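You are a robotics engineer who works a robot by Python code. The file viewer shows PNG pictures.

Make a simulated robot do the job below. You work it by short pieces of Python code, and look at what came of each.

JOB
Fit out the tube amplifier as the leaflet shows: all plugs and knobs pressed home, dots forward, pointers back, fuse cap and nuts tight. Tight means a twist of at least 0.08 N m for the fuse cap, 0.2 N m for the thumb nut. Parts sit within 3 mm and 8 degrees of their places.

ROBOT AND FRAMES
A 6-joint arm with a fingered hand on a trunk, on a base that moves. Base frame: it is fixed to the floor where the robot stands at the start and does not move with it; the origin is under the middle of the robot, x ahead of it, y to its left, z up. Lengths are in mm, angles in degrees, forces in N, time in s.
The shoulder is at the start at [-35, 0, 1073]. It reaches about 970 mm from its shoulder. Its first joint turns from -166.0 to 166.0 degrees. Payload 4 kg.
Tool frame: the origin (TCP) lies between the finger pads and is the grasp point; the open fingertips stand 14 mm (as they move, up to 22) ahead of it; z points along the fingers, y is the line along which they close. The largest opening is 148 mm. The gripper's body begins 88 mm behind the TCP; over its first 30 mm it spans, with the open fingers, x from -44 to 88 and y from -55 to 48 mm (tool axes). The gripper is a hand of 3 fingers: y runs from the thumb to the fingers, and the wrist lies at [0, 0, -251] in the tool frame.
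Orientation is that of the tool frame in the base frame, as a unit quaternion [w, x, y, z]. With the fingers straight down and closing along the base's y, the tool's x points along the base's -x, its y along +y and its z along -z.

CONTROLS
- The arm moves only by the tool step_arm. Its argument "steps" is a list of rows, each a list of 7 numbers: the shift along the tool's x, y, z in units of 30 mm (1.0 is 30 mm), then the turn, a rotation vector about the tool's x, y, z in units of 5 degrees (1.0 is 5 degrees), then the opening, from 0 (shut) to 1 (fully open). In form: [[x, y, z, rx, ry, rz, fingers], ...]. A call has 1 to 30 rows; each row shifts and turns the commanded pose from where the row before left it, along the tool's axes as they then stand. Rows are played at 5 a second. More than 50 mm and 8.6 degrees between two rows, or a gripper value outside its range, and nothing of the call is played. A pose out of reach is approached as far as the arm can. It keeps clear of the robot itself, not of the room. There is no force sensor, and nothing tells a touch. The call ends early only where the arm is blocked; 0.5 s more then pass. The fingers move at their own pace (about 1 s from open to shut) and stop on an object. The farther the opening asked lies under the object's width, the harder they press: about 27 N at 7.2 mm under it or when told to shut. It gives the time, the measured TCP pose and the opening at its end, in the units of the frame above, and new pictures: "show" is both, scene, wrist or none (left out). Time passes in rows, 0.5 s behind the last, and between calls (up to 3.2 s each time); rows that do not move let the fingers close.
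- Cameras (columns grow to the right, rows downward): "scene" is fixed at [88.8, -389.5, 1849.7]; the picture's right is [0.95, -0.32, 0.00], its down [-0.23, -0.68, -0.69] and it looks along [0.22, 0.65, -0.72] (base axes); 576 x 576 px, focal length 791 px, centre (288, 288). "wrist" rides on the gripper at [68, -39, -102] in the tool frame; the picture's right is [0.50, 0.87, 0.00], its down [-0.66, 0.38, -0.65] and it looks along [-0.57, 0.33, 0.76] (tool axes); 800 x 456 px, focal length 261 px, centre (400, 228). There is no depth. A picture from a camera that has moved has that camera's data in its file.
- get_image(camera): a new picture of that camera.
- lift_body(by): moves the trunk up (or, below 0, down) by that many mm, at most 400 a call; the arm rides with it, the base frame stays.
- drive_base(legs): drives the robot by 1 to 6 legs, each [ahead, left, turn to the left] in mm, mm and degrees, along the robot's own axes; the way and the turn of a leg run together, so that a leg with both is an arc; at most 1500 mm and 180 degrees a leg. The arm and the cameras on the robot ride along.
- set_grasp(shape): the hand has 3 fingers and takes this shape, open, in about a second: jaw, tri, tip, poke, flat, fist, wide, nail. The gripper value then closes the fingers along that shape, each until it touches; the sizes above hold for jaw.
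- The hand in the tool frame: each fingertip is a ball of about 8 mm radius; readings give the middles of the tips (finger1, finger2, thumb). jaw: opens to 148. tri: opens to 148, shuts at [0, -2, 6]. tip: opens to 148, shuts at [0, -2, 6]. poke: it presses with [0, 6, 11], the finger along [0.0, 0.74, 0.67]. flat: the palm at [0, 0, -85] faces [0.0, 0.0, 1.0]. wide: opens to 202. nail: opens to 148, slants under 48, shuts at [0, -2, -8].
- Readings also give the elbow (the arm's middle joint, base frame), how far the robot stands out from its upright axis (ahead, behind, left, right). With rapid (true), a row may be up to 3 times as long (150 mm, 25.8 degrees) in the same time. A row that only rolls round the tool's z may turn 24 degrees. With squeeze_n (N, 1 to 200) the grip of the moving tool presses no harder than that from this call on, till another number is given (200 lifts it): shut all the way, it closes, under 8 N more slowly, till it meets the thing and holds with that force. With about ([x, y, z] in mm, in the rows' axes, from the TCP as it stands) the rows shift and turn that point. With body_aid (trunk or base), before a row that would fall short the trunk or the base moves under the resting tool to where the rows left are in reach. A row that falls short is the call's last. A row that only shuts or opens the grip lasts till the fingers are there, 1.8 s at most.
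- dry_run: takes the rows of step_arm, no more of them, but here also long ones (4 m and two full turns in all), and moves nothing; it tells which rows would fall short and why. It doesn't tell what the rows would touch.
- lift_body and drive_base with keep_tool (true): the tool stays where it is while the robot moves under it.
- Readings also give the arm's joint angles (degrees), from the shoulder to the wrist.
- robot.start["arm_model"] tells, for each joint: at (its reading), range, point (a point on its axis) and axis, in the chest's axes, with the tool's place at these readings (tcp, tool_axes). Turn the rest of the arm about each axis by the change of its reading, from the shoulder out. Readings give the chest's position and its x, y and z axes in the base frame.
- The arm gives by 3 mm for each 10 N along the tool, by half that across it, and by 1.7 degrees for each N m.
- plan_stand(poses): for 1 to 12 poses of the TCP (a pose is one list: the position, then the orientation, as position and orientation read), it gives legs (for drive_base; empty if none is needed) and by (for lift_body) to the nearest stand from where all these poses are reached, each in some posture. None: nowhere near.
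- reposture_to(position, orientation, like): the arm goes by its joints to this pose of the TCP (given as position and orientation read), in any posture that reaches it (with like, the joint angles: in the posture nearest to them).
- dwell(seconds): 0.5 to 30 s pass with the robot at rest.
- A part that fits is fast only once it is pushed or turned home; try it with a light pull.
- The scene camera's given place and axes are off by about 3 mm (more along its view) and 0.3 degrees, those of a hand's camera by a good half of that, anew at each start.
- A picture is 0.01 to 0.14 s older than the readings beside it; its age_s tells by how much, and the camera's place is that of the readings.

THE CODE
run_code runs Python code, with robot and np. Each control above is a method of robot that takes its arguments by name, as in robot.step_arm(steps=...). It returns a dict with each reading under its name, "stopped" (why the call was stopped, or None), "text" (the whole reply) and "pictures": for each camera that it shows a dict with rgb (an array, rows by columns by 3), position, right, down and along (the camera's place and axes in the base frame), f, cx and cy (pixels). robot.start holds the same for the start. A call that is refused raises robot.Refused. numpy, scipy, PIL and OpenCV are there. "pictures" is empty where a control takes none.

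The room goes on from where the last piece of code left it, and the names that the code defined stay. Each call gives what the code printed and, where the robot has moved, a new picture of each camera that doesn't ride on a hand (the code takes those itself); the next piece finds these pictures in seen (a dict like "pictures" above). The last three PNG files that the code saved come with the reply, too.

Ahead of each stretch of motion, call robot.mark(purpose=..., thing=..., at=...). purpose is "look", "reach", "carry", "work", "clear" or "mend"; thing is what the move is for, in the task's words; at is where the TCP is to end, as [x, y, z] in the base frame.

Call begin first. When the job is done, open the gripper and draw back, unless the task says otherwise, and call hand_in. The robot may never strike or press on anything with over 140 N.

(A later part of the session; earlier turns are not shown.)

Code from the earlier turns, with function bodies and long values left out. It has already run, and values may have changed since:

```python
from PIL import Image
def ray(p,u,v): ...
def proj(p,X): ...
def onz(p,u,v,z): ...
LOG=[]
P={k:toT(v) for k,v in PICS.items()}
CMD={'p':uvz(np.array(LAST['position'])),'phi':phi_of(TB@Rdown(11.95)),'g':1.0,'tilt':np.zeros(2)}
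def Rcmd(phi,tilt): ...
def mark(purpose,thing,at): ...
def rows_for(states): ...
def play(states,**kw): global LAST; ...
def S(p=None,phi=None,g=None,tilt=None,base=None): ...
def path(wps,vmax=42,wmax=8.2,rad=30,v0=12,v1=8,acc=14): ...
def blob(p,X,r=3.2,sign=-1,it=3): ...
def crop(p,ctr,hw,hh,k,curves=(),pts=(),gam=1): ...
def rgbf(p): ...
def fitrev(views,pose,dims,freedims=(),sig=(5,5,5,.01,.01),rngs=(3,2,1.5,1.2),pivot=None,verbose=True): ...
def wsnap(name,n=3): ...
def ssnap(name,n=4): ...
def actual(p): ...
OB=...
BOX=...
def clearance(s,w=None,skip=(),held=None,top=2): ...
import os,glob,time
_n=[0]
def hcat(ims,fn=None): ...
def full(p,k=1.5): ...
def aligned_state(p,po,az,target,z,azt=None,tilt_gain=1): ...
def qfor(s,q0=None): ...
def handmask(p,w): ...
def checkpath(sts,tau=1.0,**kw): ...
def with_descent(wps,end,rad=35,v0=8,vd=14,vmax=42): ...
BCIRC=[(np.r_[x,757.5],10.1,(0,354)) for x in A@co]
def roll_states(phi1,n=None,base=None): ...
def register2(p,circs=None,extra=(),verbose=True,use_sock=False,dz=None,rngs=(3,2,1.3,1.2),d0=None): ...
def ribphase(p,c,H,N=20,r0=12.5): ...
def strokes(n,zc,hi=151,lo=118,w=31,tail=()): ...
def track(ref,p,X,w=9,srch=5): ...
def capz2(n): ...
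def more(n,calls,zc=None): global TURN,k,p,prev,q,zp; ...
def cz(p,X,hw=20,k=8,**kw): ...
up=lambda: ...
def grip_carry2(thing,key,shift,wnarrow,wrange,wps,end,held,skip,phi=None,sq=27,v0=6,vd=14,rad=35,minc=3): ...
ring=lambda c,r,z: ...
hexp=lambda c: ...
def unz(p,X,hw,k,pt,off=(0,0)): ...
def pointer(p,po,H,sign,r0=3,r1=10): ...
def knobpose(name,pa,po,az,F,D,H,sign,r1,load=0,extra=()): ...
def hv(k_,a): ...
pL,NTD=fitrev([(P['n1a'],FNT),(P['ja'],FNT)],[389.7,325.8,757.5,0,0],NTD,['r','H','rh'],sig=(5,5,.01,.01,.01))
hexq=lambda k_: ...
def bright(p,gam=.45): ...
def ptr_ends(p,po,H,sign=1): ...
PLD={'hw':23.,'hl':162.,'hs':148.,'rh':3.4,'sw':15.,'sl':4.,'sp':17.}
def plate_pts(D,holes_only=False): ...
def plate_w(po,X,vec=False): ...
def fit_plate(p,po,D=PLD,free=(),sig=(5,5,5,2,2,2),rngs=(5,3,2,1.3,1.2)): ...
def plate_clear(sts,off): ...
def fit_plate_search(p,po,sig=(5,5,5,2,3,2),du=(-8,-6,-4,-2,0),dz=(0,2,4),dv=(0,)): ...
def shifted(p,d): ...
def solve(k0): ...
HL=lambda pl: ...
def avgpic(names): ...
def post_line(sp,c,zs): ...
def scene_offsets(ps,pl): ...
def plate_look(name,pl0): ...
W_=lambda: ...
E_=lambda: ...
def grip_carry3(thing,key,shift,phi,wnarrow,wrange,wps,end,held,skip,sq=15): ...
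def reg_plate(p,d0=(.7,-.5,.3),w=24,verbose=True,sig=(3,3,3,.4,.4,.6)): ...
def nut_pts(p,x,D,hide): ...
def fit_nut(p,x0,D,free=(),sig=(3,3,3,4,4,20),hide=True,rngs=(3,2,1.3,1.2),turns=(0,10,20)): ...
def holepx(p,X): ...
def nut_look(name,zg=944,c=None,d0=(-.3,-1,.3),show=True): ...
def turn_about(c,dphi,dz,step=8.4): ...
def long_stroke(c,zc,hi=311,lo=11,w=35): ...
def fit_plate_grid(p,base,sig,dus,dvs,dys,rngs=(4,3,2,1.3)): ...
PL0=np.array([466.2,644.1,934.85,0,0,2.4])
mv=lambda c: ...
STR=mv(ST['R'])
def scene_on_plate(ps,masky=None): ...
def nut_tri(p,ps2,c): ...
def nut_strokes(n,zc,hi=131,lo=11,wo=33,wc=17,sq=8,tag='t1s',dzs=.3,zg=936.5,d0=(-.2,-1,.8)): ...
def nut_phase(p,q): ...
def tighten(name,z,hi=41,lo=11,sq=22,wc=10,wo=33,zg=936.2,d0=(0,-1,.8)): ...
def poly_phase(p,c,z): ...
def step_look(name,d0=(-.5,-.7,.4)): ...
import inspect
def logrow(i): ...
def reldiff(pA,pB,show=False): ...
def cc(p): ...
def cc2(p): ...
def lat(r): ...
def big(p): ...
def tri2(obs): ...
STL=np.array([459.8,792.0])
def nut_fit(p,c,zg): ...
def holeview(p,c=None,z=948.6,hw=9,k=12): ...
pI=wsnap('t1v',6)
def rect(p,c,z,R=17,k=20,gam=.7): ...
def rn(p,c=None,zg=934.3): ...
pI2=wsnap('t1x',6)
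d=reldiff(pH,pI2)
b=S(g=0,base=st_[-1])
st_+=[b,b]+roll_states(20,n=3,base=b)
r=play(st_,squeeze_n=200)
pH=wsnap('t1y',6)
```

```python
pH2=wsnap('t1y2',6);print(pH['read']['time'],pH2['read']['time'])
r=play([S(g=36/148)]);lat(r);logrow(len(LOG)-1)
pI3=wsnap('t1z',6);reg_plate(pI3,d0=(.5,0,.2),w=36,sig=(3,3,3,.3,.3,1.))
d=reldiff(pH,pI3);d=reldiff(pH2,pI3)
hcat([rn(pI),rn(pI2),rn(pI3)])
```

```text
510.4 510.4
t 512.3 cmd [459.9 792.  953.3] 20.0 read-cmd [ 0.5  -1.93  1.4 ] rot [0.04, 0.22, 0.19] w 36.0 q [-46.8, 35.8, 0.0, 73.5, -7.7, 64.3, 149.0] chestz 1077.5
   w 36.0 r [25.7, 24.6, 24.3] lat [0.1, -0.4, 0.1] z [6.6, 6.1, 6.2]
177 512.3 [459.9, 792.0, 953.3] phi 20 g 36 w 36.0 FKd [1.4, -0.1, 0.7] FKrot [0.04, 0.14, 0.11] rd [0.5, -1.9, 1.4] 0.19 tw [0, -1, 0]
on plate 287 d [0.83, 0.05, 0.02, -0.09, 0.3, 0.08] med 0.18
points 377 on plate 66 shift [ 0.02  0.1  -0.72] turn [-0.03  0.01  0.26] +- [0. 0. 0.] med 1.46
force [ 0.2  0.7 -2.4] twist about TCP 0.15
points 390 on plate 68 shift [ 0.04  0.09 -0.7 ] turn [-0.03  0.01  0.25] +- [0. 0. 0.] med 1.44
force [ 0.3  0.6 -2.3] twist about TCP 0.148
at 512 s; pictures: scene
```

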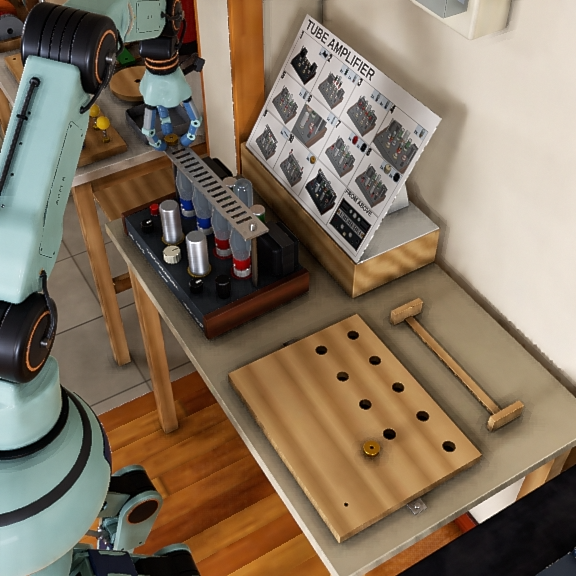

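```python
st_=roll_states(30,n=1);b=S(g=0,base=st_[-1]);st_+=[b,b]
ex=np.array([np.cos(np.radians(-5)),np.sin(np.radians(-5)),0])
st_+=[S(b['p']+ex*2.0*t,30-10*t,base=b) for t in(.5,1)]
r=play(st_,squeeze_n=200);lat(r);logrow(len(LOG)-1)
pH=wsnap('t1za',6);reg_plate(pH,d0=(-.5,0,0),sig=(3,3,3,.3,.3,1.))
mark('clear','left thumb nut',[460,792,975])
r=play([S(g=38/148)]);lat(r);logrow(len(LOG)-1)
pI4=wsnap('t1zb',6);reg_plate(pI4,d0=(.5,0,.2),w=38,sig=(3,3,3,.3,.3,1.))
d=reldiff(pH,pI4)
hcat([rn(pI2),rn(pI3),rn(pI4)]);time.sleep(.5)
```

```text
t 514.2 cmd [461.89 791.83 953.3 ] 20.0 read-cmd [-2.03 -0.    0.4 ] rot [-0.02, 0.47, 0.64] w 23.0 q [-46.7, 36.1, 0.0, 73.1, -7.5, 64.7, 148.2] chestz 1077.9
   w 23.0 r [18.0, 17.8, 19.4] lat [-2.1, -1.7, 0.5] z [4.9, 5.4, 4.8]
178 514.2 [461.9, 791.8, 953.3] phi 20 g 0 w 23.0 FKd [-1.6, 0.6, 0.2] FKrot [-0.1, 0.44, 0.73] rd [-2.0, -0.0, 0.4] 0.64 tw [-7, -5, 1]
on plate 283 d [-0.94, 0.46, -0.55, -0.11, 0.52, 0.62] med 0.19
t 515.4 cmd [461.89 791.83 953.3 ] 20.0 read-cmd [ 0.26 -1.22  1.1 ] rot [0.2, -0.16, 0.07] w 37.8 q [-46.7, 35.8, 0.0, 73.5, -8.0, 64.0, 149.0] chestz 1077.8
   w 37.8 r [26.0, 28.0, 27.2] lat [0.5, -0.0, 0.4] z [6.1, 6.0, 5.7]
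179 515.4 [461.9, 791.8, 953.3] phi 20 g 38 w 37.8 FKd [0.6, -1.7, 0.9] FKrot [0.07, -0.26, 0.14] rd [0.3, -1.2, 1.1] 0.07 tw [1, 0, 1]
on plate 281 d [1.21, -0.33, -0.22, -0.07, 0.14, 0.17] med 0.18
points 360 on plate 55 shift [-2.44  0.65 -0.94] turn [-0.16  0.69  0.51] +- [0. 0. 0.] med 1.54
force [-16.2   4.4  -3.1] twist about TCP 0.298
at 515 s; pictures: scene
```

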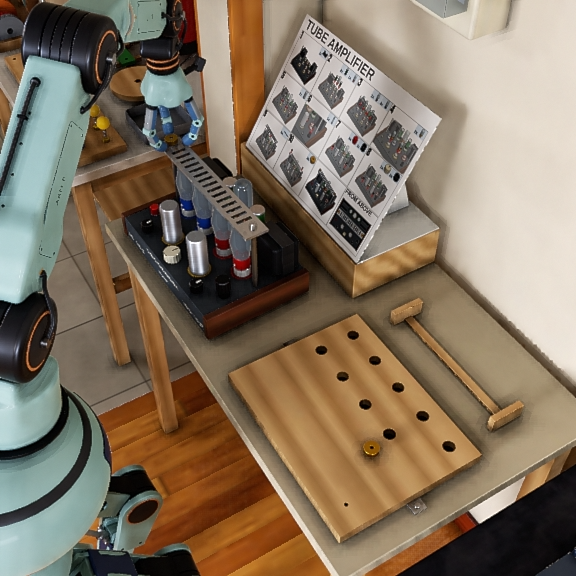

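```python
import os
print(_n,os.getcwd(),sorted([f for f in os.listdir('.') if f.startswith('v18')]))
hcat([rn(pI2),rn(pI3),rn(pI4)],fn='nutphase_a.png')
ps4=ssnap('s_t1z');print(np.round(scene_on_plate(ps4,masky=165),2))
```

```text
[189] /workdir/runs/start0 ['v18.png', 'v180.png', 'v181.png', 'v182.png', 'v183.png', 'v184.png', 'v185.png', 'v186.png', 'v187.png', 'v188.png', 'v189.png']
plate [466.11, 643.8, 934.85, -0.0, -0.0, 2.3] {} {np.str_('end'): (14, 0.11), np.str_('front'): (27, 0.06), np.str_('back'): (60, 0.17), np.str_('slot'): (179, 0.27), np.str_('hole'): (14, 0.28)}
[466.11 643.8  934.85  -0.    -0.     2.3 ]
at 515 s; pictures: none, as the robot has not moved
```

View /workdir/runs/start0/nutphase_a.png

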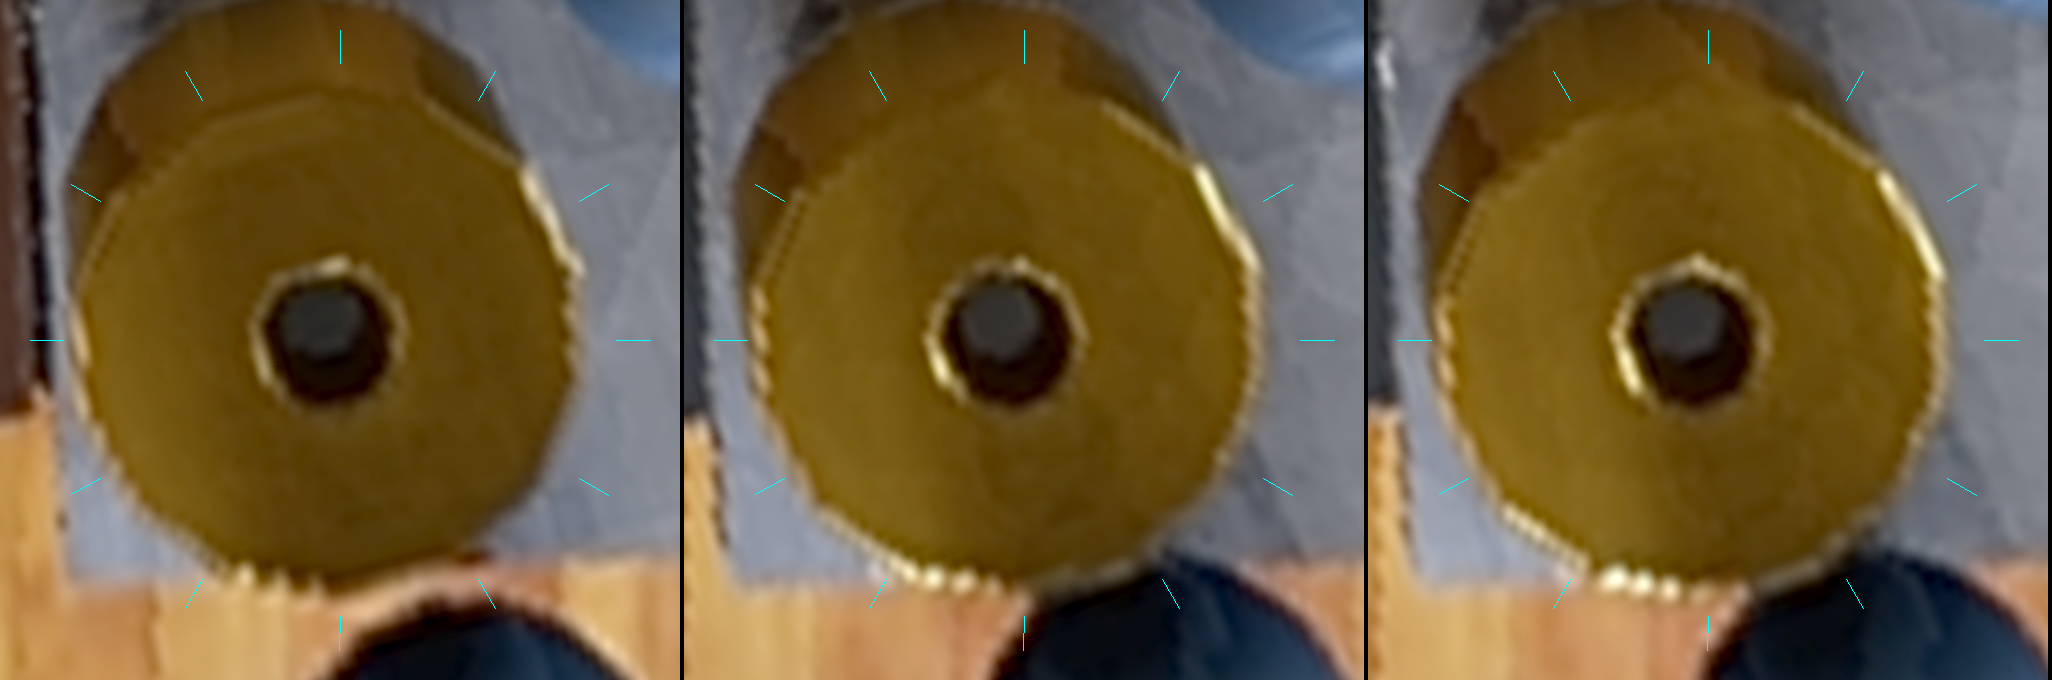

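```python
OB['nutL']=('nut',459.8,792.0,934.85)
G=[464.2,113.6]
wps=[S([461.9,791.8,992],27,38/148),S([464,420,992],118,38/148),S([*G,835],192,38/148)]
st_=with_descent(wps,S([*G,774.5],195,38/148),rad=40,v0=8,vd=14)
c=checkpath(st_,skip=['board','table','guard','nutL','postL']);checkpath(st_[3:],skip=['board','table','nutR'])
print(qfor(st_[-1],[30,30,0,75,0,65,-105]),[np.round(s['p'],0).tolist() for s in st_[:5]])
dr=robot.dry_run(steps=rows_for(st_[:30]));print(dr['text'][:400])
```

```text
rows 28 clear [('nutR', (4.5, [464.0, 114.0, 776.0])), ('postR', (31.3, [463.0, 523.0, 992.0])), ('b1', (32.8, [462.0, 792.0, 954.0]))]
rows 25 clear [('nutL', (-2.2, [462.0, 780.0, 959.0])), ('postL', (3.7, [462.0, 773.0, 963.0])), ('guard', (6.4, [462.0, 788.0, 955.0]))]
(array([  29.22,   37.89,    0.  ,  103.13,    9.25,   30.83, -112.47]), np.float64(0.0)) [[462.0, 792.0, 968.0], [462.0, 780.0, 988.0], [462.0, 751.0, 992.0], [462.0, 718.0, 992.0], [463.0, 685.0, 992.0]]
every row is in reach
fingertips at the last pose, as now bent (base frame): [[410.0, 225.0, 769.0], [457.0, 224.0, 769.0], [431.0, 184.0, 769.0]]
at 515 s; pictures: scene
```

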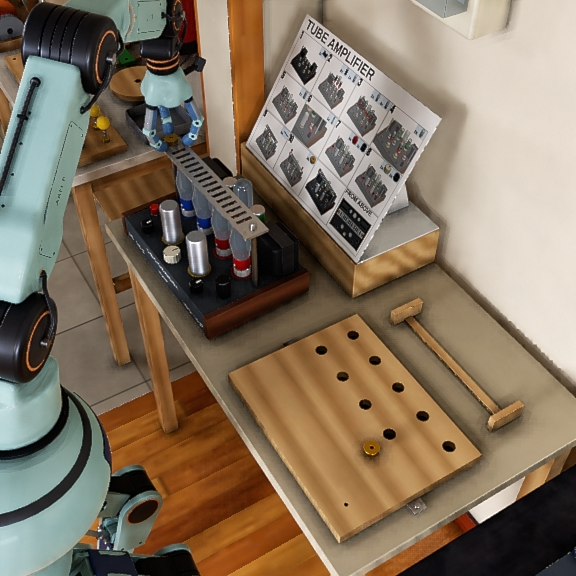

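```python
wps=[S([461.9,791.8,1000],27,38/148),S([464,420,996],118,38/148),S([*G,835],192,38/148)]
st_=with_descent(wps,S([*G,774.5],195,38/148),rad=30,v0=8,vd=14)
c=checkpath(st_,skip=['board','table','guard','postL'])
if c>3:
    mark('reach','second thumb nut',[*G,774.5])
    r=play(st_,squeeze_n=15);lat(r);logrow(len(LOG)-1)
    p=wsnap('t2a',6);handmask(p,38);register2(p,BCIRC,d0=np.array([1.5,-.3,2.5,0,0,0]))
    px,_,_=blob(p,[466,113.5,771.5],r=5.5);print('hand',actual(p)[0],'nut',onz(p,*px,771.5),px)
    NP=onz(p,*px,771.5)
    hcat([rect(p,NP[:2],771.5),full(p,1.2)])
```

```text
rows 28 clear [('nutL', (4.2, [462.0, 792.0, 954.0])), ('nutR', (4.5, [464.0, 114.0, 776.0])), ('b1', (32.8, [462.0, 792.0, 954.0]))]
t 521.3 cmd [464.2 113.6 774.5] 195.0 read-cmd [ 2.33 -0.24  0.8 ] rot [0.14, 0.08, 0.14] w 37.8 q [29.3, 38.2, 0.0, 102.2, 9.4, 31.6, -112.7] chestz 1077.9
   w 37.8 r [26.0, 26.6, 26.5] lat [0.5, -1.0, 0.3] z [6.1, 5.7, 5.5]
180 521.3 [464.2, 113.6, 774.5] phi 195 g 38 w 37.8 FKd [3.0, -1.6, 0.9] FKrot [0.22, 0.01, 0.07] rd [2.3, -0.2, 0.8] 0.14 tw [1, -2, 1]
reg2 [56, 0, 35, 0, 0, 0, 60, 30, 0] 0 d [1.55, -0.0, 1.02, 0.2, 0.16, 0.0] med 0.16
hand [465.75 113.6  775.52] nut [465.65 113.94 771.5 ] [403.56 207.97]
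at 521 s; pictures: scene, v191.png
```

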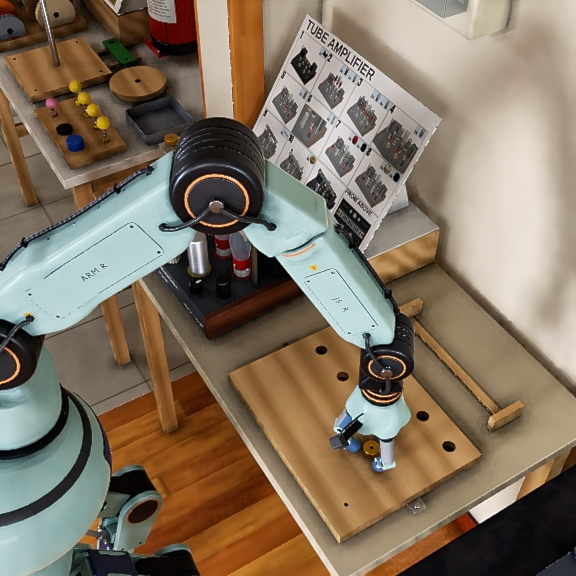

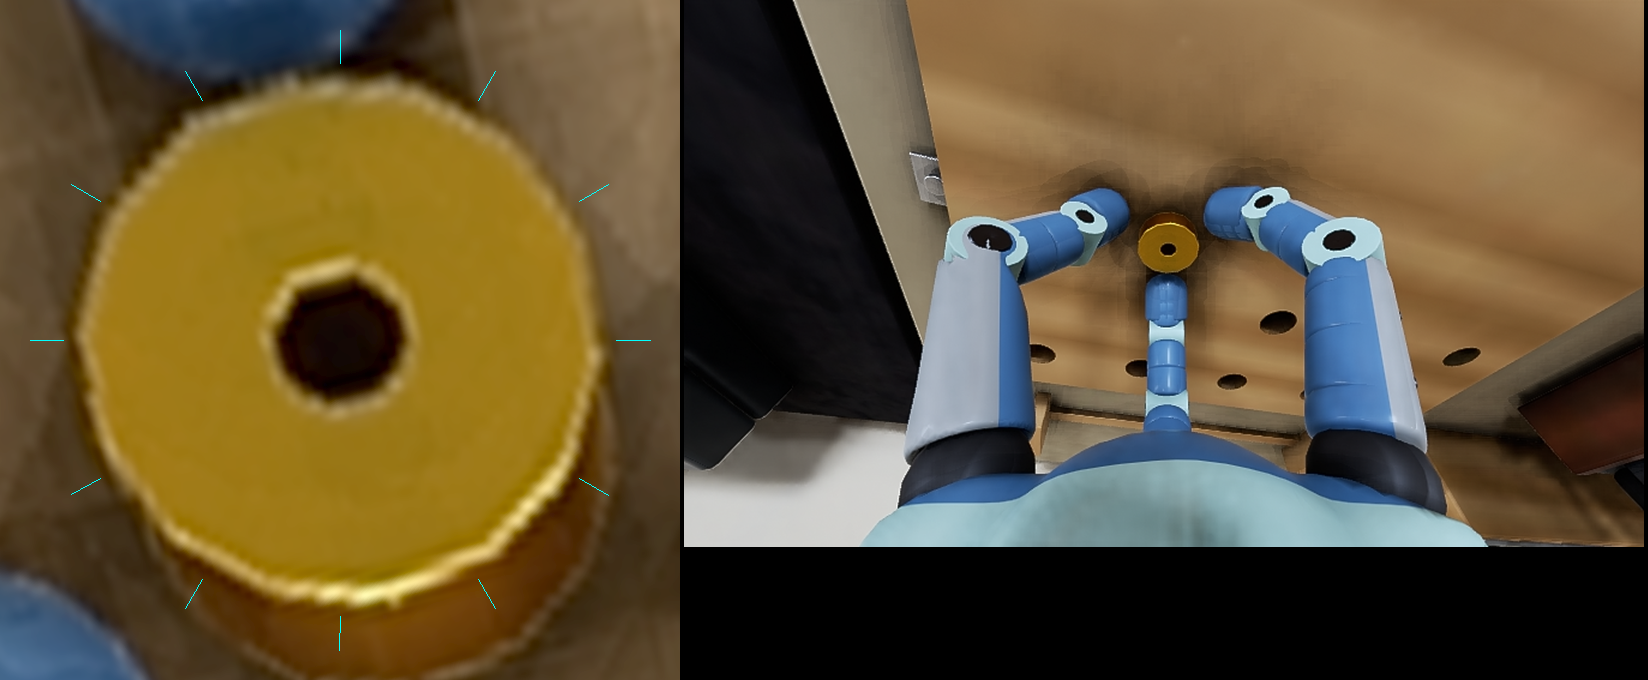

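```python
pa=p
a=S(CMD['p']+[-.1,.3,0],191,g=31/148)
r=play([a,a,S(g=0,base=a)],squeeze_n=12);lat(r);logrow(len(LOG)-1)
p=wsnap('t2b',6);handmask(p,26);register2(p,BCIRC,d0=pa['d'].copy());pb=p
px,_,_=blob(p,NP,r=5.5);h,R=actual(p);X=onz(p,*px,771.5);print('hand',h,'nut',X,'px',px,'in tool',R.T@(X-h))
hcat([rect(p,X[:2],771.5,k=14),full(p,1.2)])
Image.fromarray(np.hstack([np.array(Image.fromarray(q_['rgb']).crop((380,470,460,540)).resize((480,420),Image.LANCZOS)) for q_ in (P['S1'],ps4)])).save('clip.png')
```

```text
t 522.6 cmd [464.1 113.9 774.5] 191.0 read-cmd [ 3.01 -0.66 -1.3 ] rot [0.14, 0.08, 0.36] w 29.1 q [29.3, 38.3, 0.0, 102.3, 9.2, 31.4, -108.8] chestz 1077.8
   w 29.1 r [17.2, 18.7, 18.2] lat [0.1, -0.0, -0.1] z [3.5, 3.6, 4.7]
181 522.6 [464.1, 113.9, 774.5] phi 191 g 0 w 29.1 FKd [2.5, -2.3, -0.6] FKrot [0.11, 0.11, 0.33] rd [3.0, -0.7, -1.3] 0.36 tw [0, 0, 0]
reg2 [55, 14, 10, 5, 0, 0, 60, 11, 0] 0 d [1.99, -0.02, -0.37, 0.01, 0.14, 0.16] med 0.17
hand [466.09 113.88 774.13] nut [467.08 112.97 771.5 ] px [400.76 210.88] in tool [-1.23 -0.54  2.63]
at 523 s; pictures: scene, v192.png, clip.png
```

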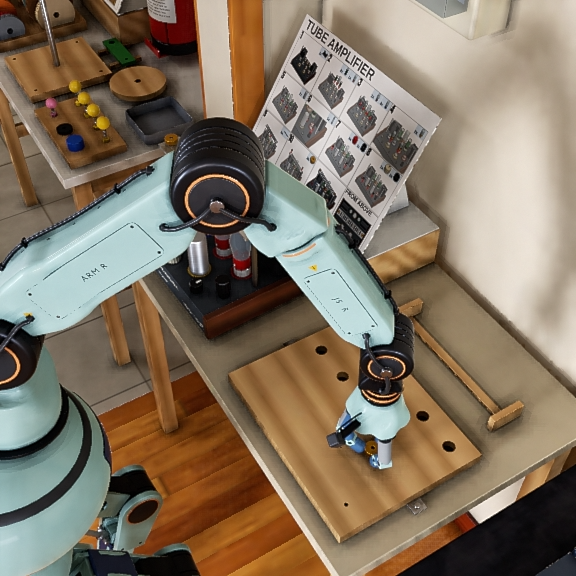

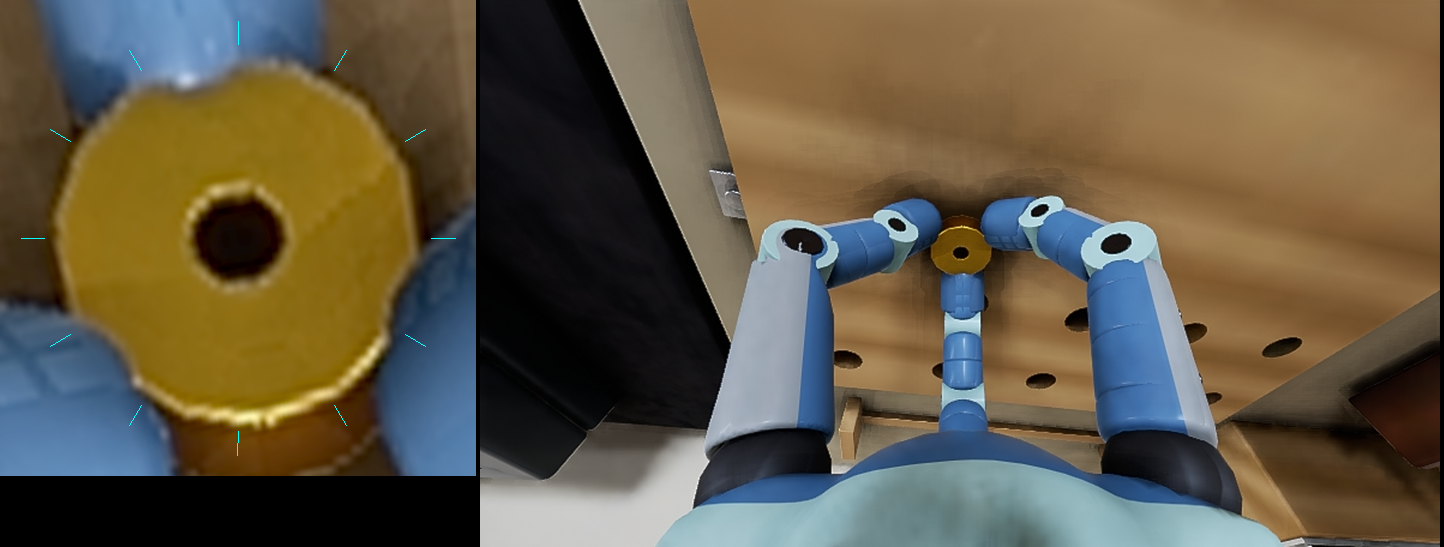

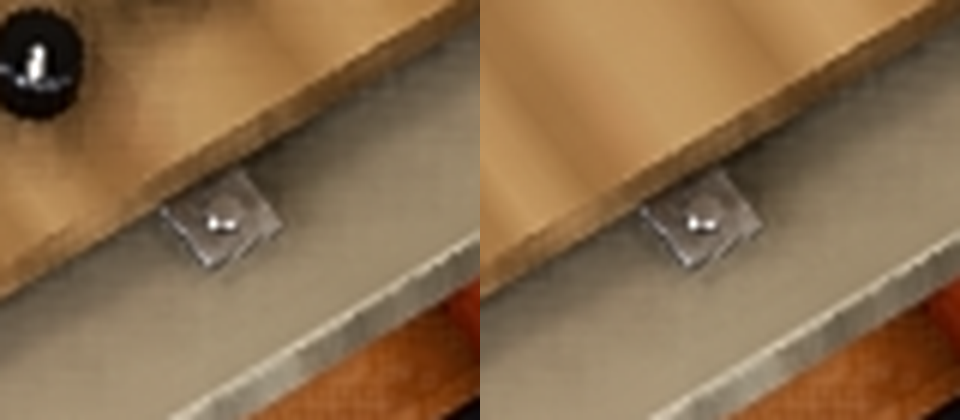

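```python
OB.pop('nutR',None)
HV=[471.2,497.6]
wps=[S([464.1,113.9,830],191),S([469,380,1012],191),S([*HV,1008],191)]
st_=with_descent(wps,S([*HV,980.5],191),rad=35,v0=6,vd=11)
c=checkpath(st_,w=26,held=(17,13),skip=['board','table'])
if c>8:
    mark('carry','second thumb nut',[*HV,954])
    r=play(st_);lat(r);logrow(len(LOG)-1)
    p=wsnap('t2c',6);reg_plate(p,d0=(.5,-.7,.6),sig=(3,3,3,.3,.3,1.));pc=p
    h,R=actual(p);px,_,_=blob(p,h+R@[-1.1,-.6,2.5],r=5.5);print('hand',h,'px',px)
    X,_,_=plate_pts(PLD);X=plate_w(PL0,X)
    hcat([crop(p,(400,195),60,55,8,curves=[X,ring(STR,2.2,946.8)],gam=.8),full(p,1.1)])
```

```text
rows 17 clear [('postR', (16.5, [471.0, 498.0, 980.0])), ('guard', (28.5, [471.0, 498.0, 980.0])), ('stand', (253.7, [466.0, 190.0, 881.0]))]
t 526.4 cmd [471.2 497.6 980.5] 191.0 read-cmd [ 2.23  0.15 -0.9 ] rot [0.03, 0.11, 0.36] w 28.7 q [-18.1, 11.4, 0.0, 106.4, -3.6, 53.0, -51.9] chestz 1077.8
   w 28.7 r [18.2, 18.7, 18.2] lat [-0.7, -0.0, -0.1] z [3.9, 3.6, 4.7]
182 526.4 [471.2, 497.6, 980.5] phi 191 g 0 w 28.7 FKd [1.8, -0.9, 0.5] FKrot [0.13, 0.02, 0.28] rd [2.2, 0.1, -0.9] 0.36 tw [-2, 0, 0]
on plate 301 d [1.47, 1.37, -0.75, 0.16, 0.01, 0.37] med 0.17
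hand [472.67 498.97 979.75] px [400.76 210.11]
crop origin 340 140 k 8
at 526 s; pictures: scene, v193.png
```

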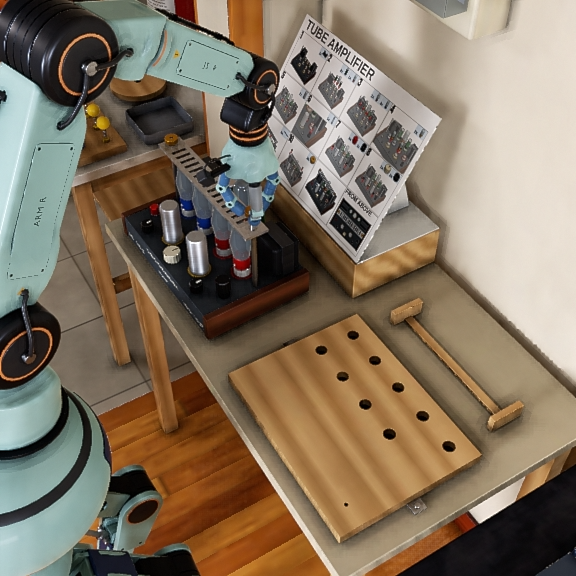

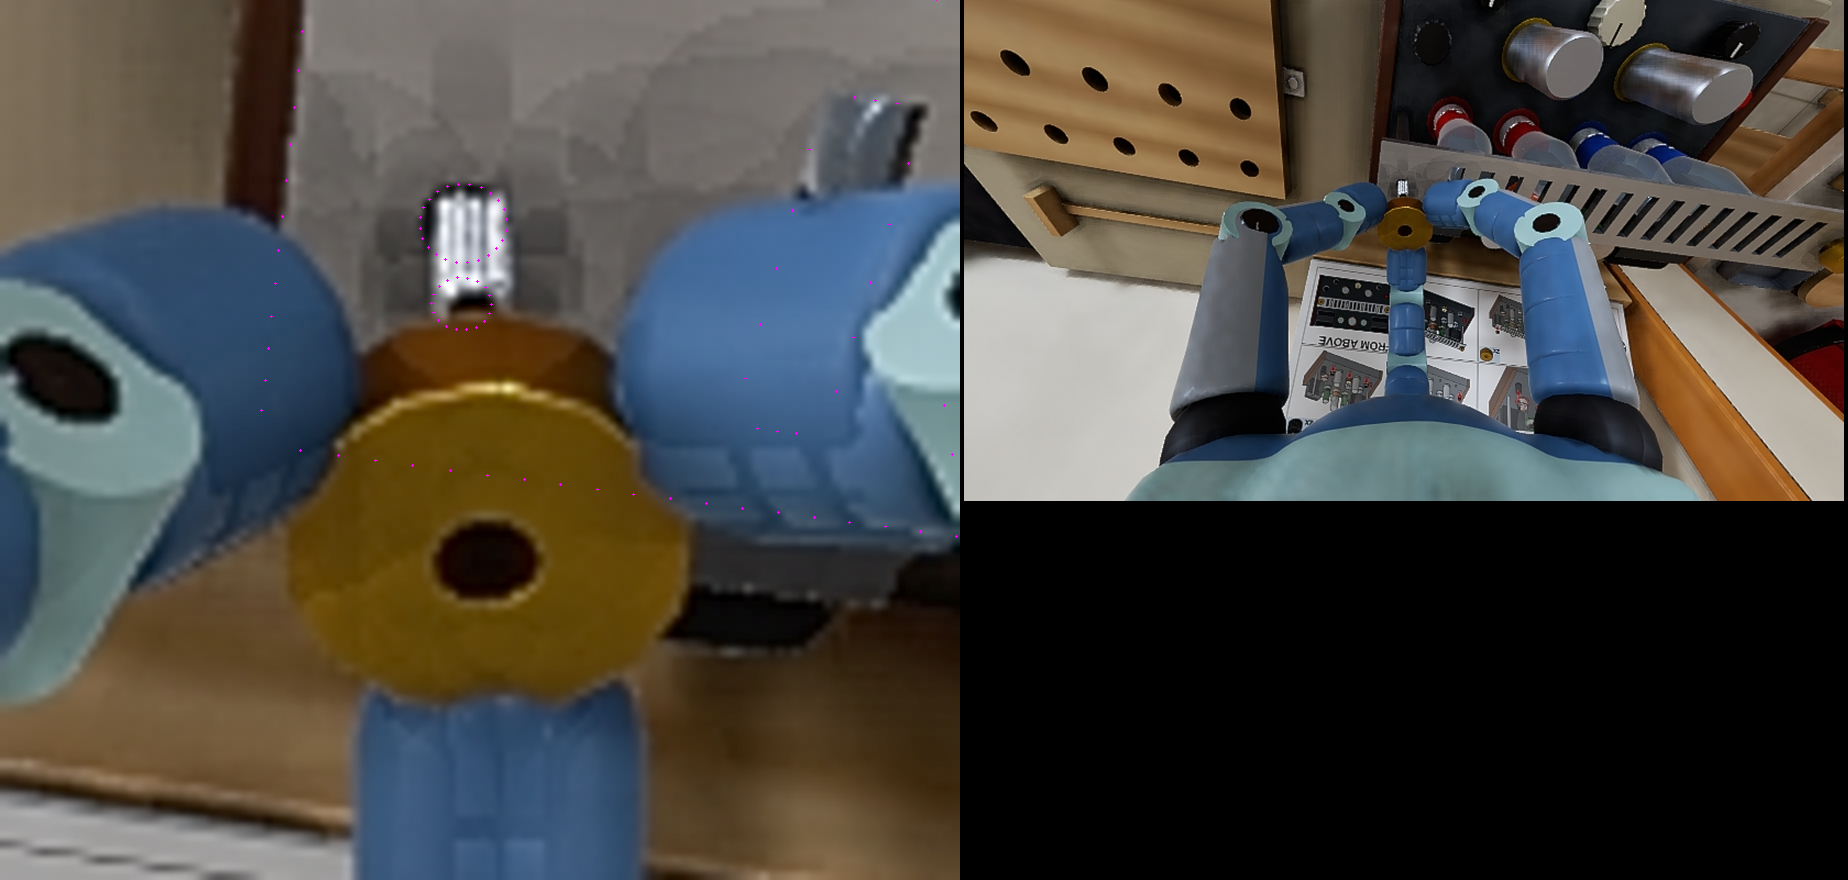

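```python
p=pc;g=rgbf(p)
# stud silhouette across the picture
for y in (168,170,172,174,176):
    row=p['rgb'][y,390:408].astype(int).mean(1).round().astype(int);print(y,row.tolist())
print('col',p['rgb'][158:182,398:400].astype(int).mean((1,2)).round().astype(int).tolist())
print('pred base',proj(p,[*STR,934.85]),'near edge r3',proj(p,[STR[0]-3*np.cos(np.radians(11)),STR[1]-3*np.sin(np.radians(11)),934.85]),'tip',proj(p,[*STR,946.8]))
for nm,pp in (('board',pb),('hover',pc)):
    h,R=actual(pp);px,_,_=blob(pp,h+R@[-1.1,-.6,2.7],r=5.5);o,dv=ray(pp,*px);t_=(h[2]-(2.63 if nm=='board' else 2.95)-o[2])/dv[2];X=o+t_*dv
    qf,_=fitrev([(pp,[('c','r','H',-30,30),('c','r','hb',-35,35),('c','r','H',80,120),('c','r','H',240,280),('c','rh','H',0,360)])],[X[0],X[1],X[2]-14,0,0],dict(NTD,r=12.7),sig=(1,1,.01,3,3),rngs=(2,1.3,1.2),verbose=False)
    print(nm,'top',X,'fit',qf,'foot-hand',qf[:3]-h)
hcat([crop(pb,(400,205),40,40,9,gam=.8),crop(pc,(400,205),40,40,9,gam=.8)])
hcat([crop(pc,(399,172),14,14,28)])
```

```text
168 [49, 52, 36, 6, 73, 245, 172, 224, 152, 210, 131, 234, 148, 78, 53, 51, 51, 52]
170 [47, 48, 47, 25, 115, 228, 170, 219, 133, 186, 108, 235, 220, 106, 39, 47, 47, 48]
172 [57, 58, 50, 44, 130, 245, 195, 228, 163, 200, 131, 216, 162, 124, 48, 56, 59, 60]
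174 [48, 50, 46, 41, 113, 196, 200, 241, 211, 245, 160, 230, 226, 139, 46, 42, 50, 51]
176 [43, 46, 45, 36, 96, 183, 245, 93, 62, 71, 46, 95, 155, 91, 38, 42, 44, 45]
col [88, 77, 72, 71, 76, 10, 61, 201, 175, 168, 181, 159, 159, 176, 181, 160, 228, 228, 67, 0, 12, 65, 35, 35]
pred base [397.78 168.31] near edge r3 [397.79 163.91] tip [397.71 178.02]
board top [467.08 112.98 771.5 ] fit [467.75 113.26 757.5    1.05  -2.62] foot-hand [  1.66  -0.62 -16.63]
hover top [473.42 498.03 976.8 ] fit [474.02 498.39 962.8    1.14  -2.15] foot-hand [  1.35  -0.58 -16.95]
crop origin 360 165 k 9
crop origin 360 165 k 9
crop origin 385 158 k 28
at 526 s; pictures: v194.png, v195.png
```

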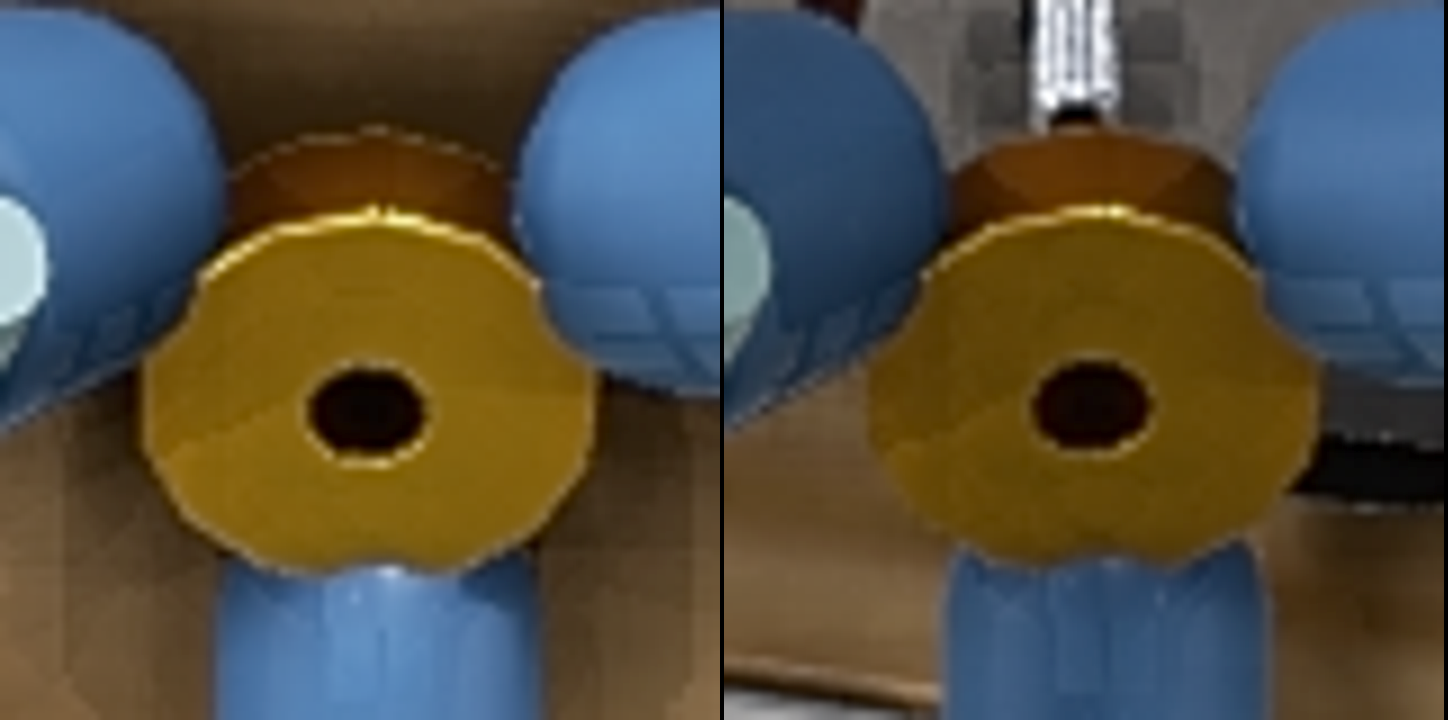

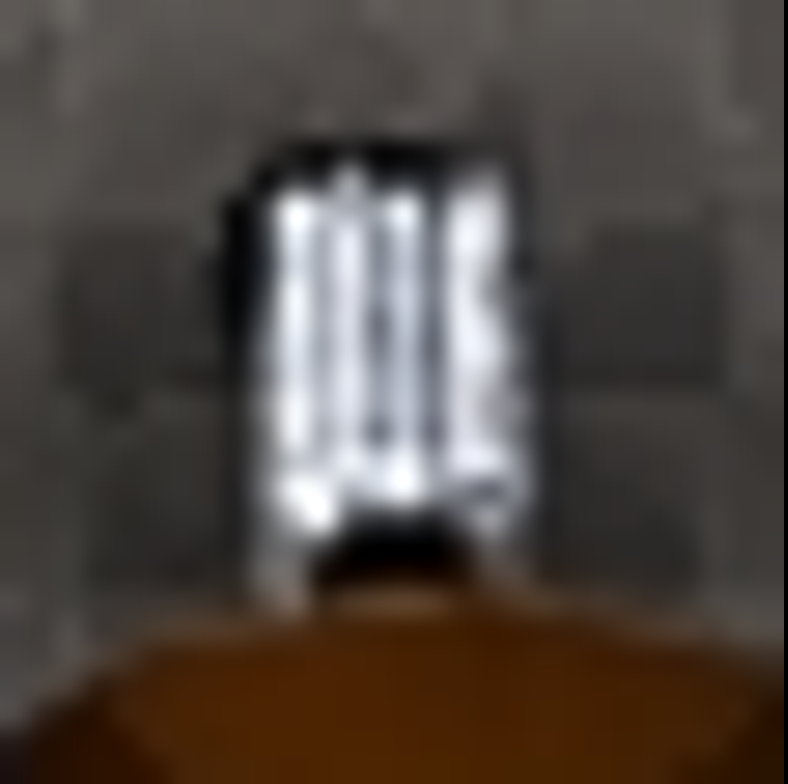

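```python
STR=np.array([472.55,496.95]);C2=CMD['p'][:2]+[-.9,-1.2]
st_=[S([*C2,z]) for z in (975,969.5,965.5,963,961.5)]
r=play(st_);lat(r);logrow(len(LOG)-1)
def held_look(name,d0,zt=2.95):
    p=wsnap(name,5);reg_plate(p,d0=d0,sig=(3,3,3,.3,.3,1.));h,R=actual(p);px,_,_=blob(p,h+R@[-1.1,-.6,zt],r=5.5);o,dv=ray(p,*px);X=o+(h[2]-zt-o[2])/dv[2]*dv
    t_=((STR-o[:2])@dv[:2])/(dv[:2]@dv[:2]);Y=o+t_*dv
    print(name,'hand',h,'px',px,'top if as held',X,'top if on the axis',Y,'foot',round(Y[2]-14,2));return p
p=held_look('t2d',(1.4,1.2,0))
hcat([crop(p,(400,200),50,45,9,gam=.8),full(p,1.1)])
```

```text
t 527.7 cmd [470.3 496.4 961.5] 191.0 read-cmd [ 1.83 -0.82 -0.4 ] rot [0.14, 0.08, 0.36] w 28.8 q [-17.8, 12.8, 0.0, 108.0, -3.7, 50.1, -52.0] chestz 1077.8
   w 28.8 r [18.0, 18.7, 18.2] lat [0.4, -0.0, -0.1] z [3.6, 3.6, 4.7]
183 527.7 [470.3, 496.4, 961.5] phi 191 g 0 w 28.8 FKd [1.2, -1.4, -0.2] FKrot [0.09, 0.12, 0.3] rd [1.8, -0.8, -0.4] 0.36 tw [1, 0, 0]
on plate 281 d [1.66, 1.04, -0.81, 0.17, 0.08, 0.36] med 0.17
t2d hand [471.96 497.44 960.69] px [400.55 210.46] top if as held [472.95 496.43 957.74] top if on the axis [472.67 496.37 958.12] foot 944.12
crop origin 350 155 k 9
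at 528 s; pictures: scene, v196.png
```

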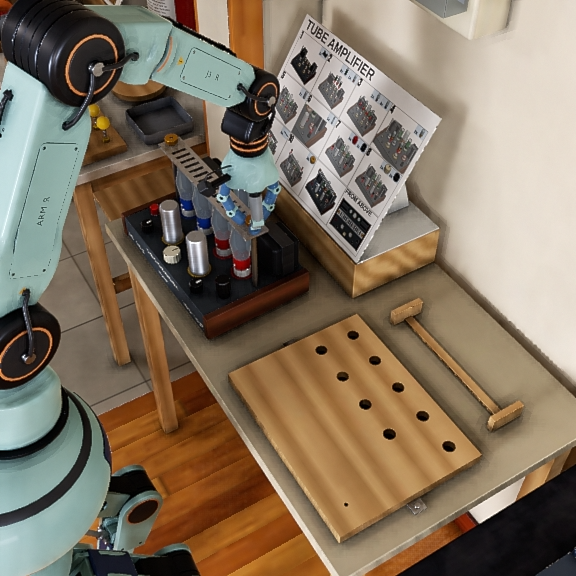

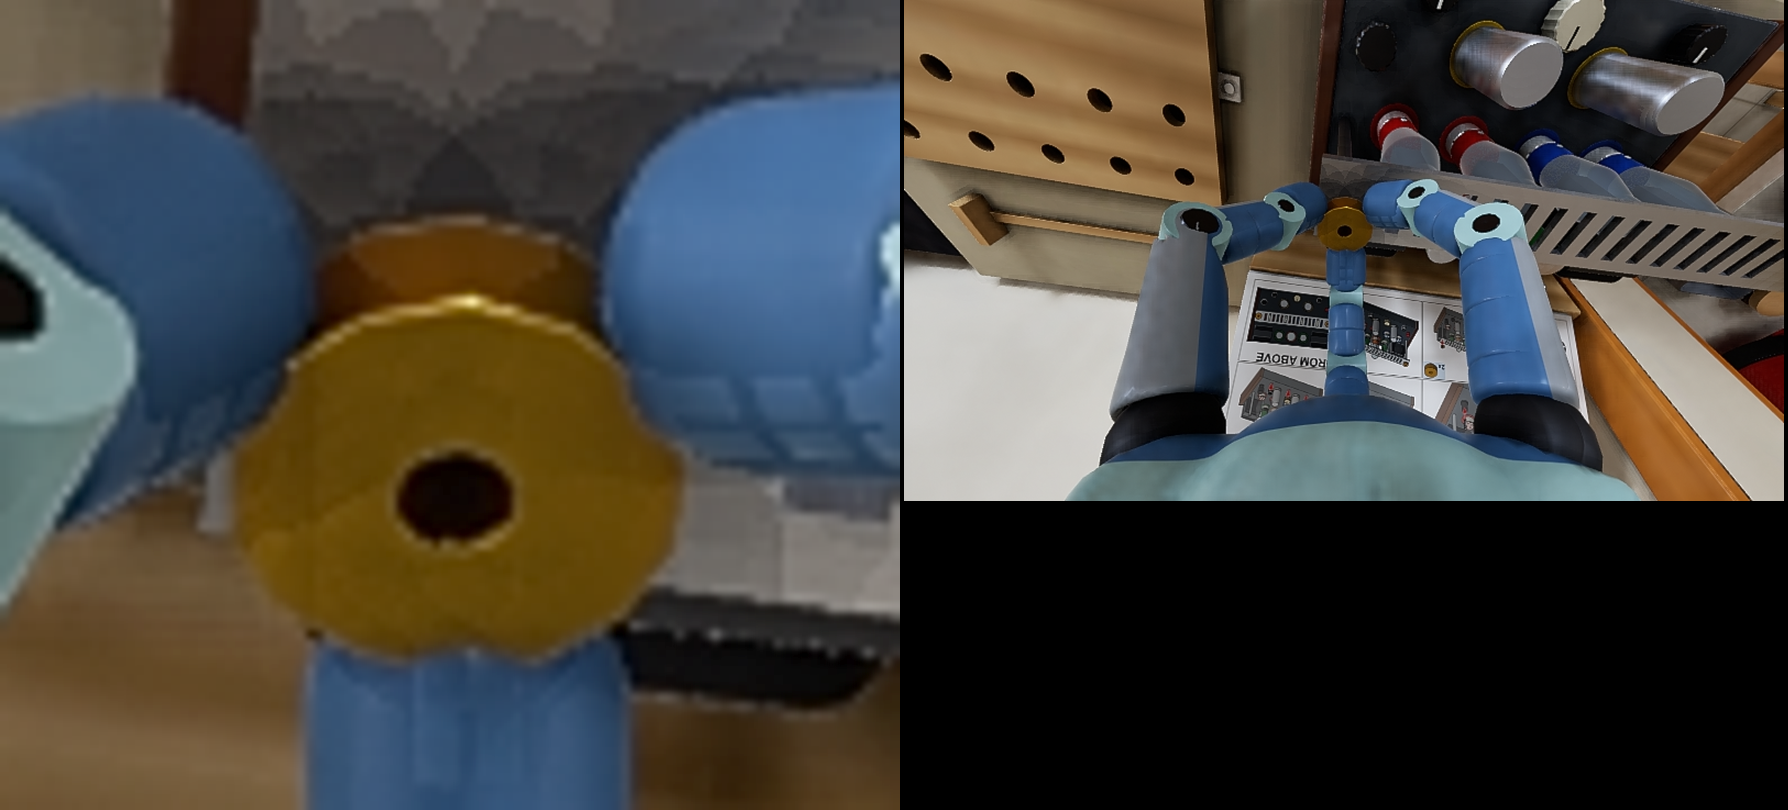

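```python
C2=C2+[-.1,.2]
r=play([S([*C2,z]) for z in (958,955.8,954.9)]);lat(r);logrow(len(LOG)-1)
p=held_look('t2e',(1.6,1.0,0))
hcat([crop(p,(400,200),50,45,9,gam=.8),full(p,1.1)])
```

```text
t 528.6 cmd [470.2 496.6 954.9] 191.0 read-cmd [ 3.11 -0.77 -0.1 ] rot [0.14, 0.08, 0.36] w 28.6 q [-17.8, 13.3, 0.0, 108.3, -3.7, 49.2, -52.1] chestz 1077.9
   w 28.6 r [18.0, 19.3, 17.8] lat [0.4, -1.4, -0.2] z [3.6, 4.4, 3.9]
184 528.6 [470.2, 496.6, 954.9] phi 191 g 0 w 28.6 FKd [1.7, -0.9, 1.0] FKrot [0.15, 0.03, 0.44] rd [3.1, -0.8, -0.1] 0.36 tw [1, -4, -1]
on plate 269 d [1.81, 1.01, 0.08, 0.16, -0.01, 0.37] med 0.17
t2e hand [472.01 497.61 954.98] px [401.37 211.23] top if as held [473.4  497.11 952.03] top if on the axis [472.55 496.93 953.17] foot 939.17
crop origin 350 155 k 9
at 529 s; pictures: scene, v197.png
```

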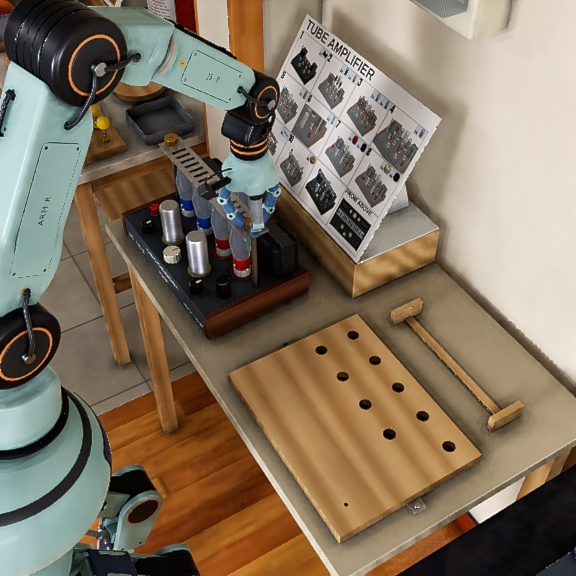

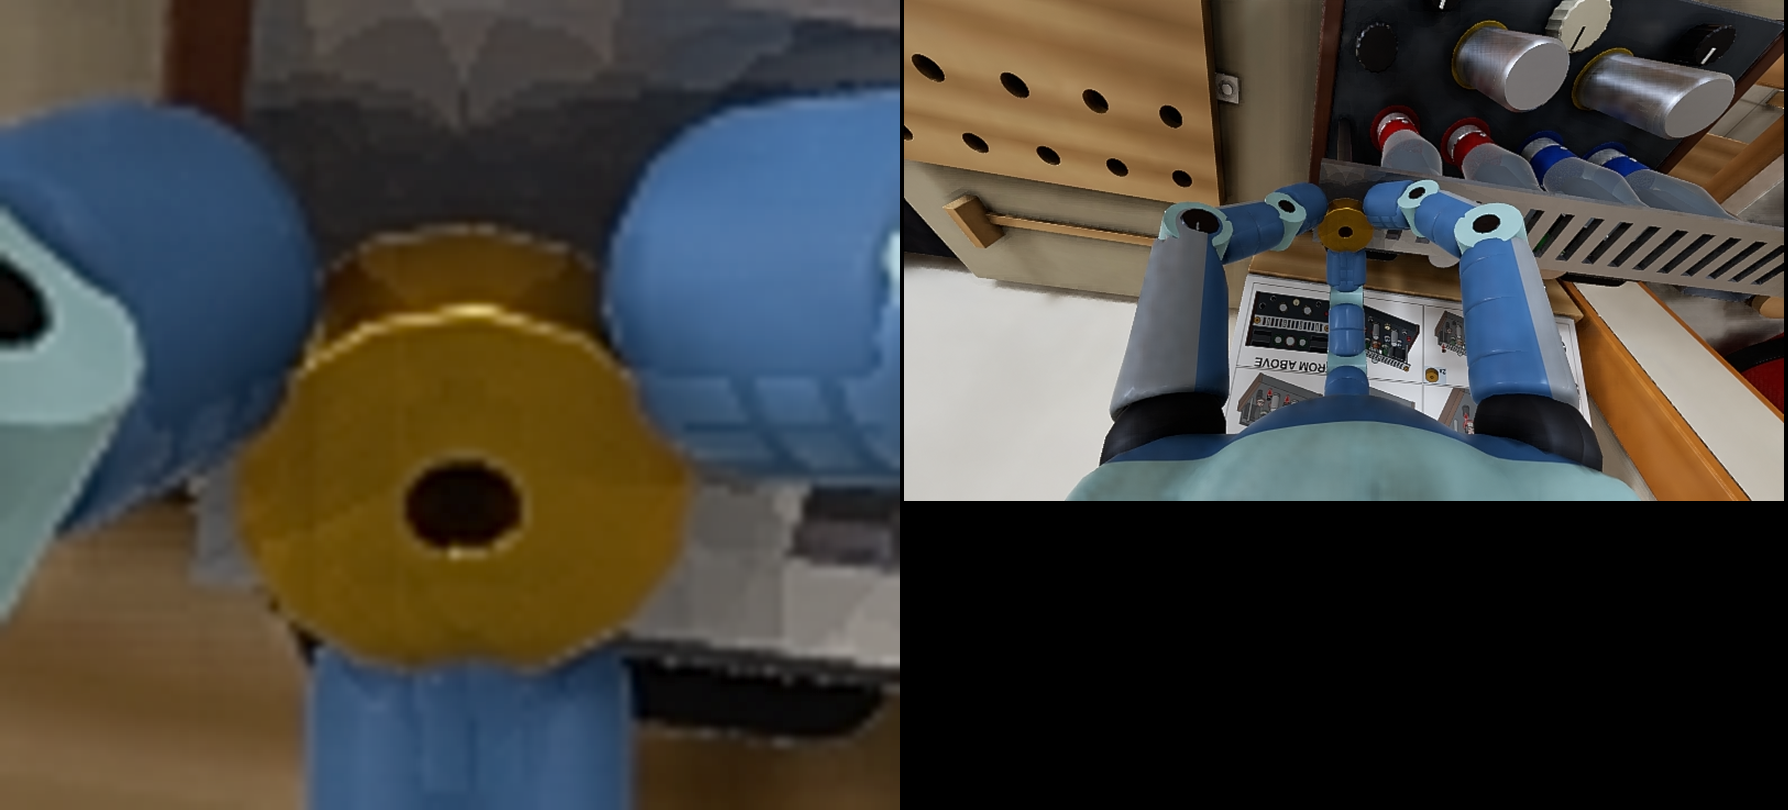

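```python
CR=np.array([471.0,495.9])
full_=roll_states(285,n=12)+roll_states(-15,n=20,base=S(phi=285));checkpath(full_,w=33,skip=['guard','postR','board','table'])
c=CMD['p'][:2]+[.95,-.65];st_=turn_about(c,-206,0,step=23)
ab=Rcmd(CMD['phi'],CMD['tilt']).T@np.r_[c-CMD['p'][:2],0];rows=[[0,0,0,0,0,206/len(st_)/5,0]]*len(st_);print(ab,len(st_),st_[-1])
mark('work','second thumb nut',st_[-1]['p'])
try:
    r=robot.step_arm(steps=rows,about=[float(x) for x in ab],squeeze_n=10);LAST=r
    CMD.update({k:(np.copy(v) if k in('p','tilt') else float(v)) for k,v in st_[-1].items()});LOG.append(({k:np.copy(v) for k,v in CMD.items()},{k:v for k,v in r.items() if k!='pictures'}));print(r['stopped'])
except robot.Refused as e:
    print('refused',e);r=play(turn_about(c,-206,0),squeeze_n=10)
lat(r);logrow(len(LOG)-1);print(r['joint angles'])
p=held_look('t2f',(1.4,1.0,0))
hcat([crop(p,(400,200),50,45,9,gam=.8),full(p,1.1)])
```

```text
rows 32 clear [('r2', (26.0, [470.0, 497.0, 955.0])), ('r1', (66.4, [470.0, 497.0, 955.0])), ('trR', (72.5, [470.0, 497.0, 955.0]))]
[-1.11 -0.31  0.  ] 9 {'p': array([471.72, 494.95, 954.9 ]), 'phi': -15.0, 'g': 0.0, 'tilt': array([0., 0.])}
None
   w 30.4 r [17.3, 18.4, 18.9] lat [-0.8, 0.5, -0.0] z [4.4, 3.2, 3.6]
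185 530.8 [471.7, 494.9, 954.9] phi -15 g 0 w 30.4 FKd [1.2, -0.5, 0.0] FKrot [0.35, 0.01, 0.25] rd [1.1, 0.7, 0.5] 0.17 tw [-3, 1, 0]
[-17.5, 13.4, 0.0, 108.3, -3.4, 49.0, 153.6]
on plate 289 d [1.91, 0.57, -0.27, 0.3, 0.07, 0.25] med 0.16
t2f hand [473.63 495.52 954.63] px [400.55 211.29] top if as held [472.67 497.02 951.68] top if on the axis [472.58 497.04 951.55] foot 937.55
crop origin 350 155 k 9
at 531 s; pictures: scene, v198.png
```

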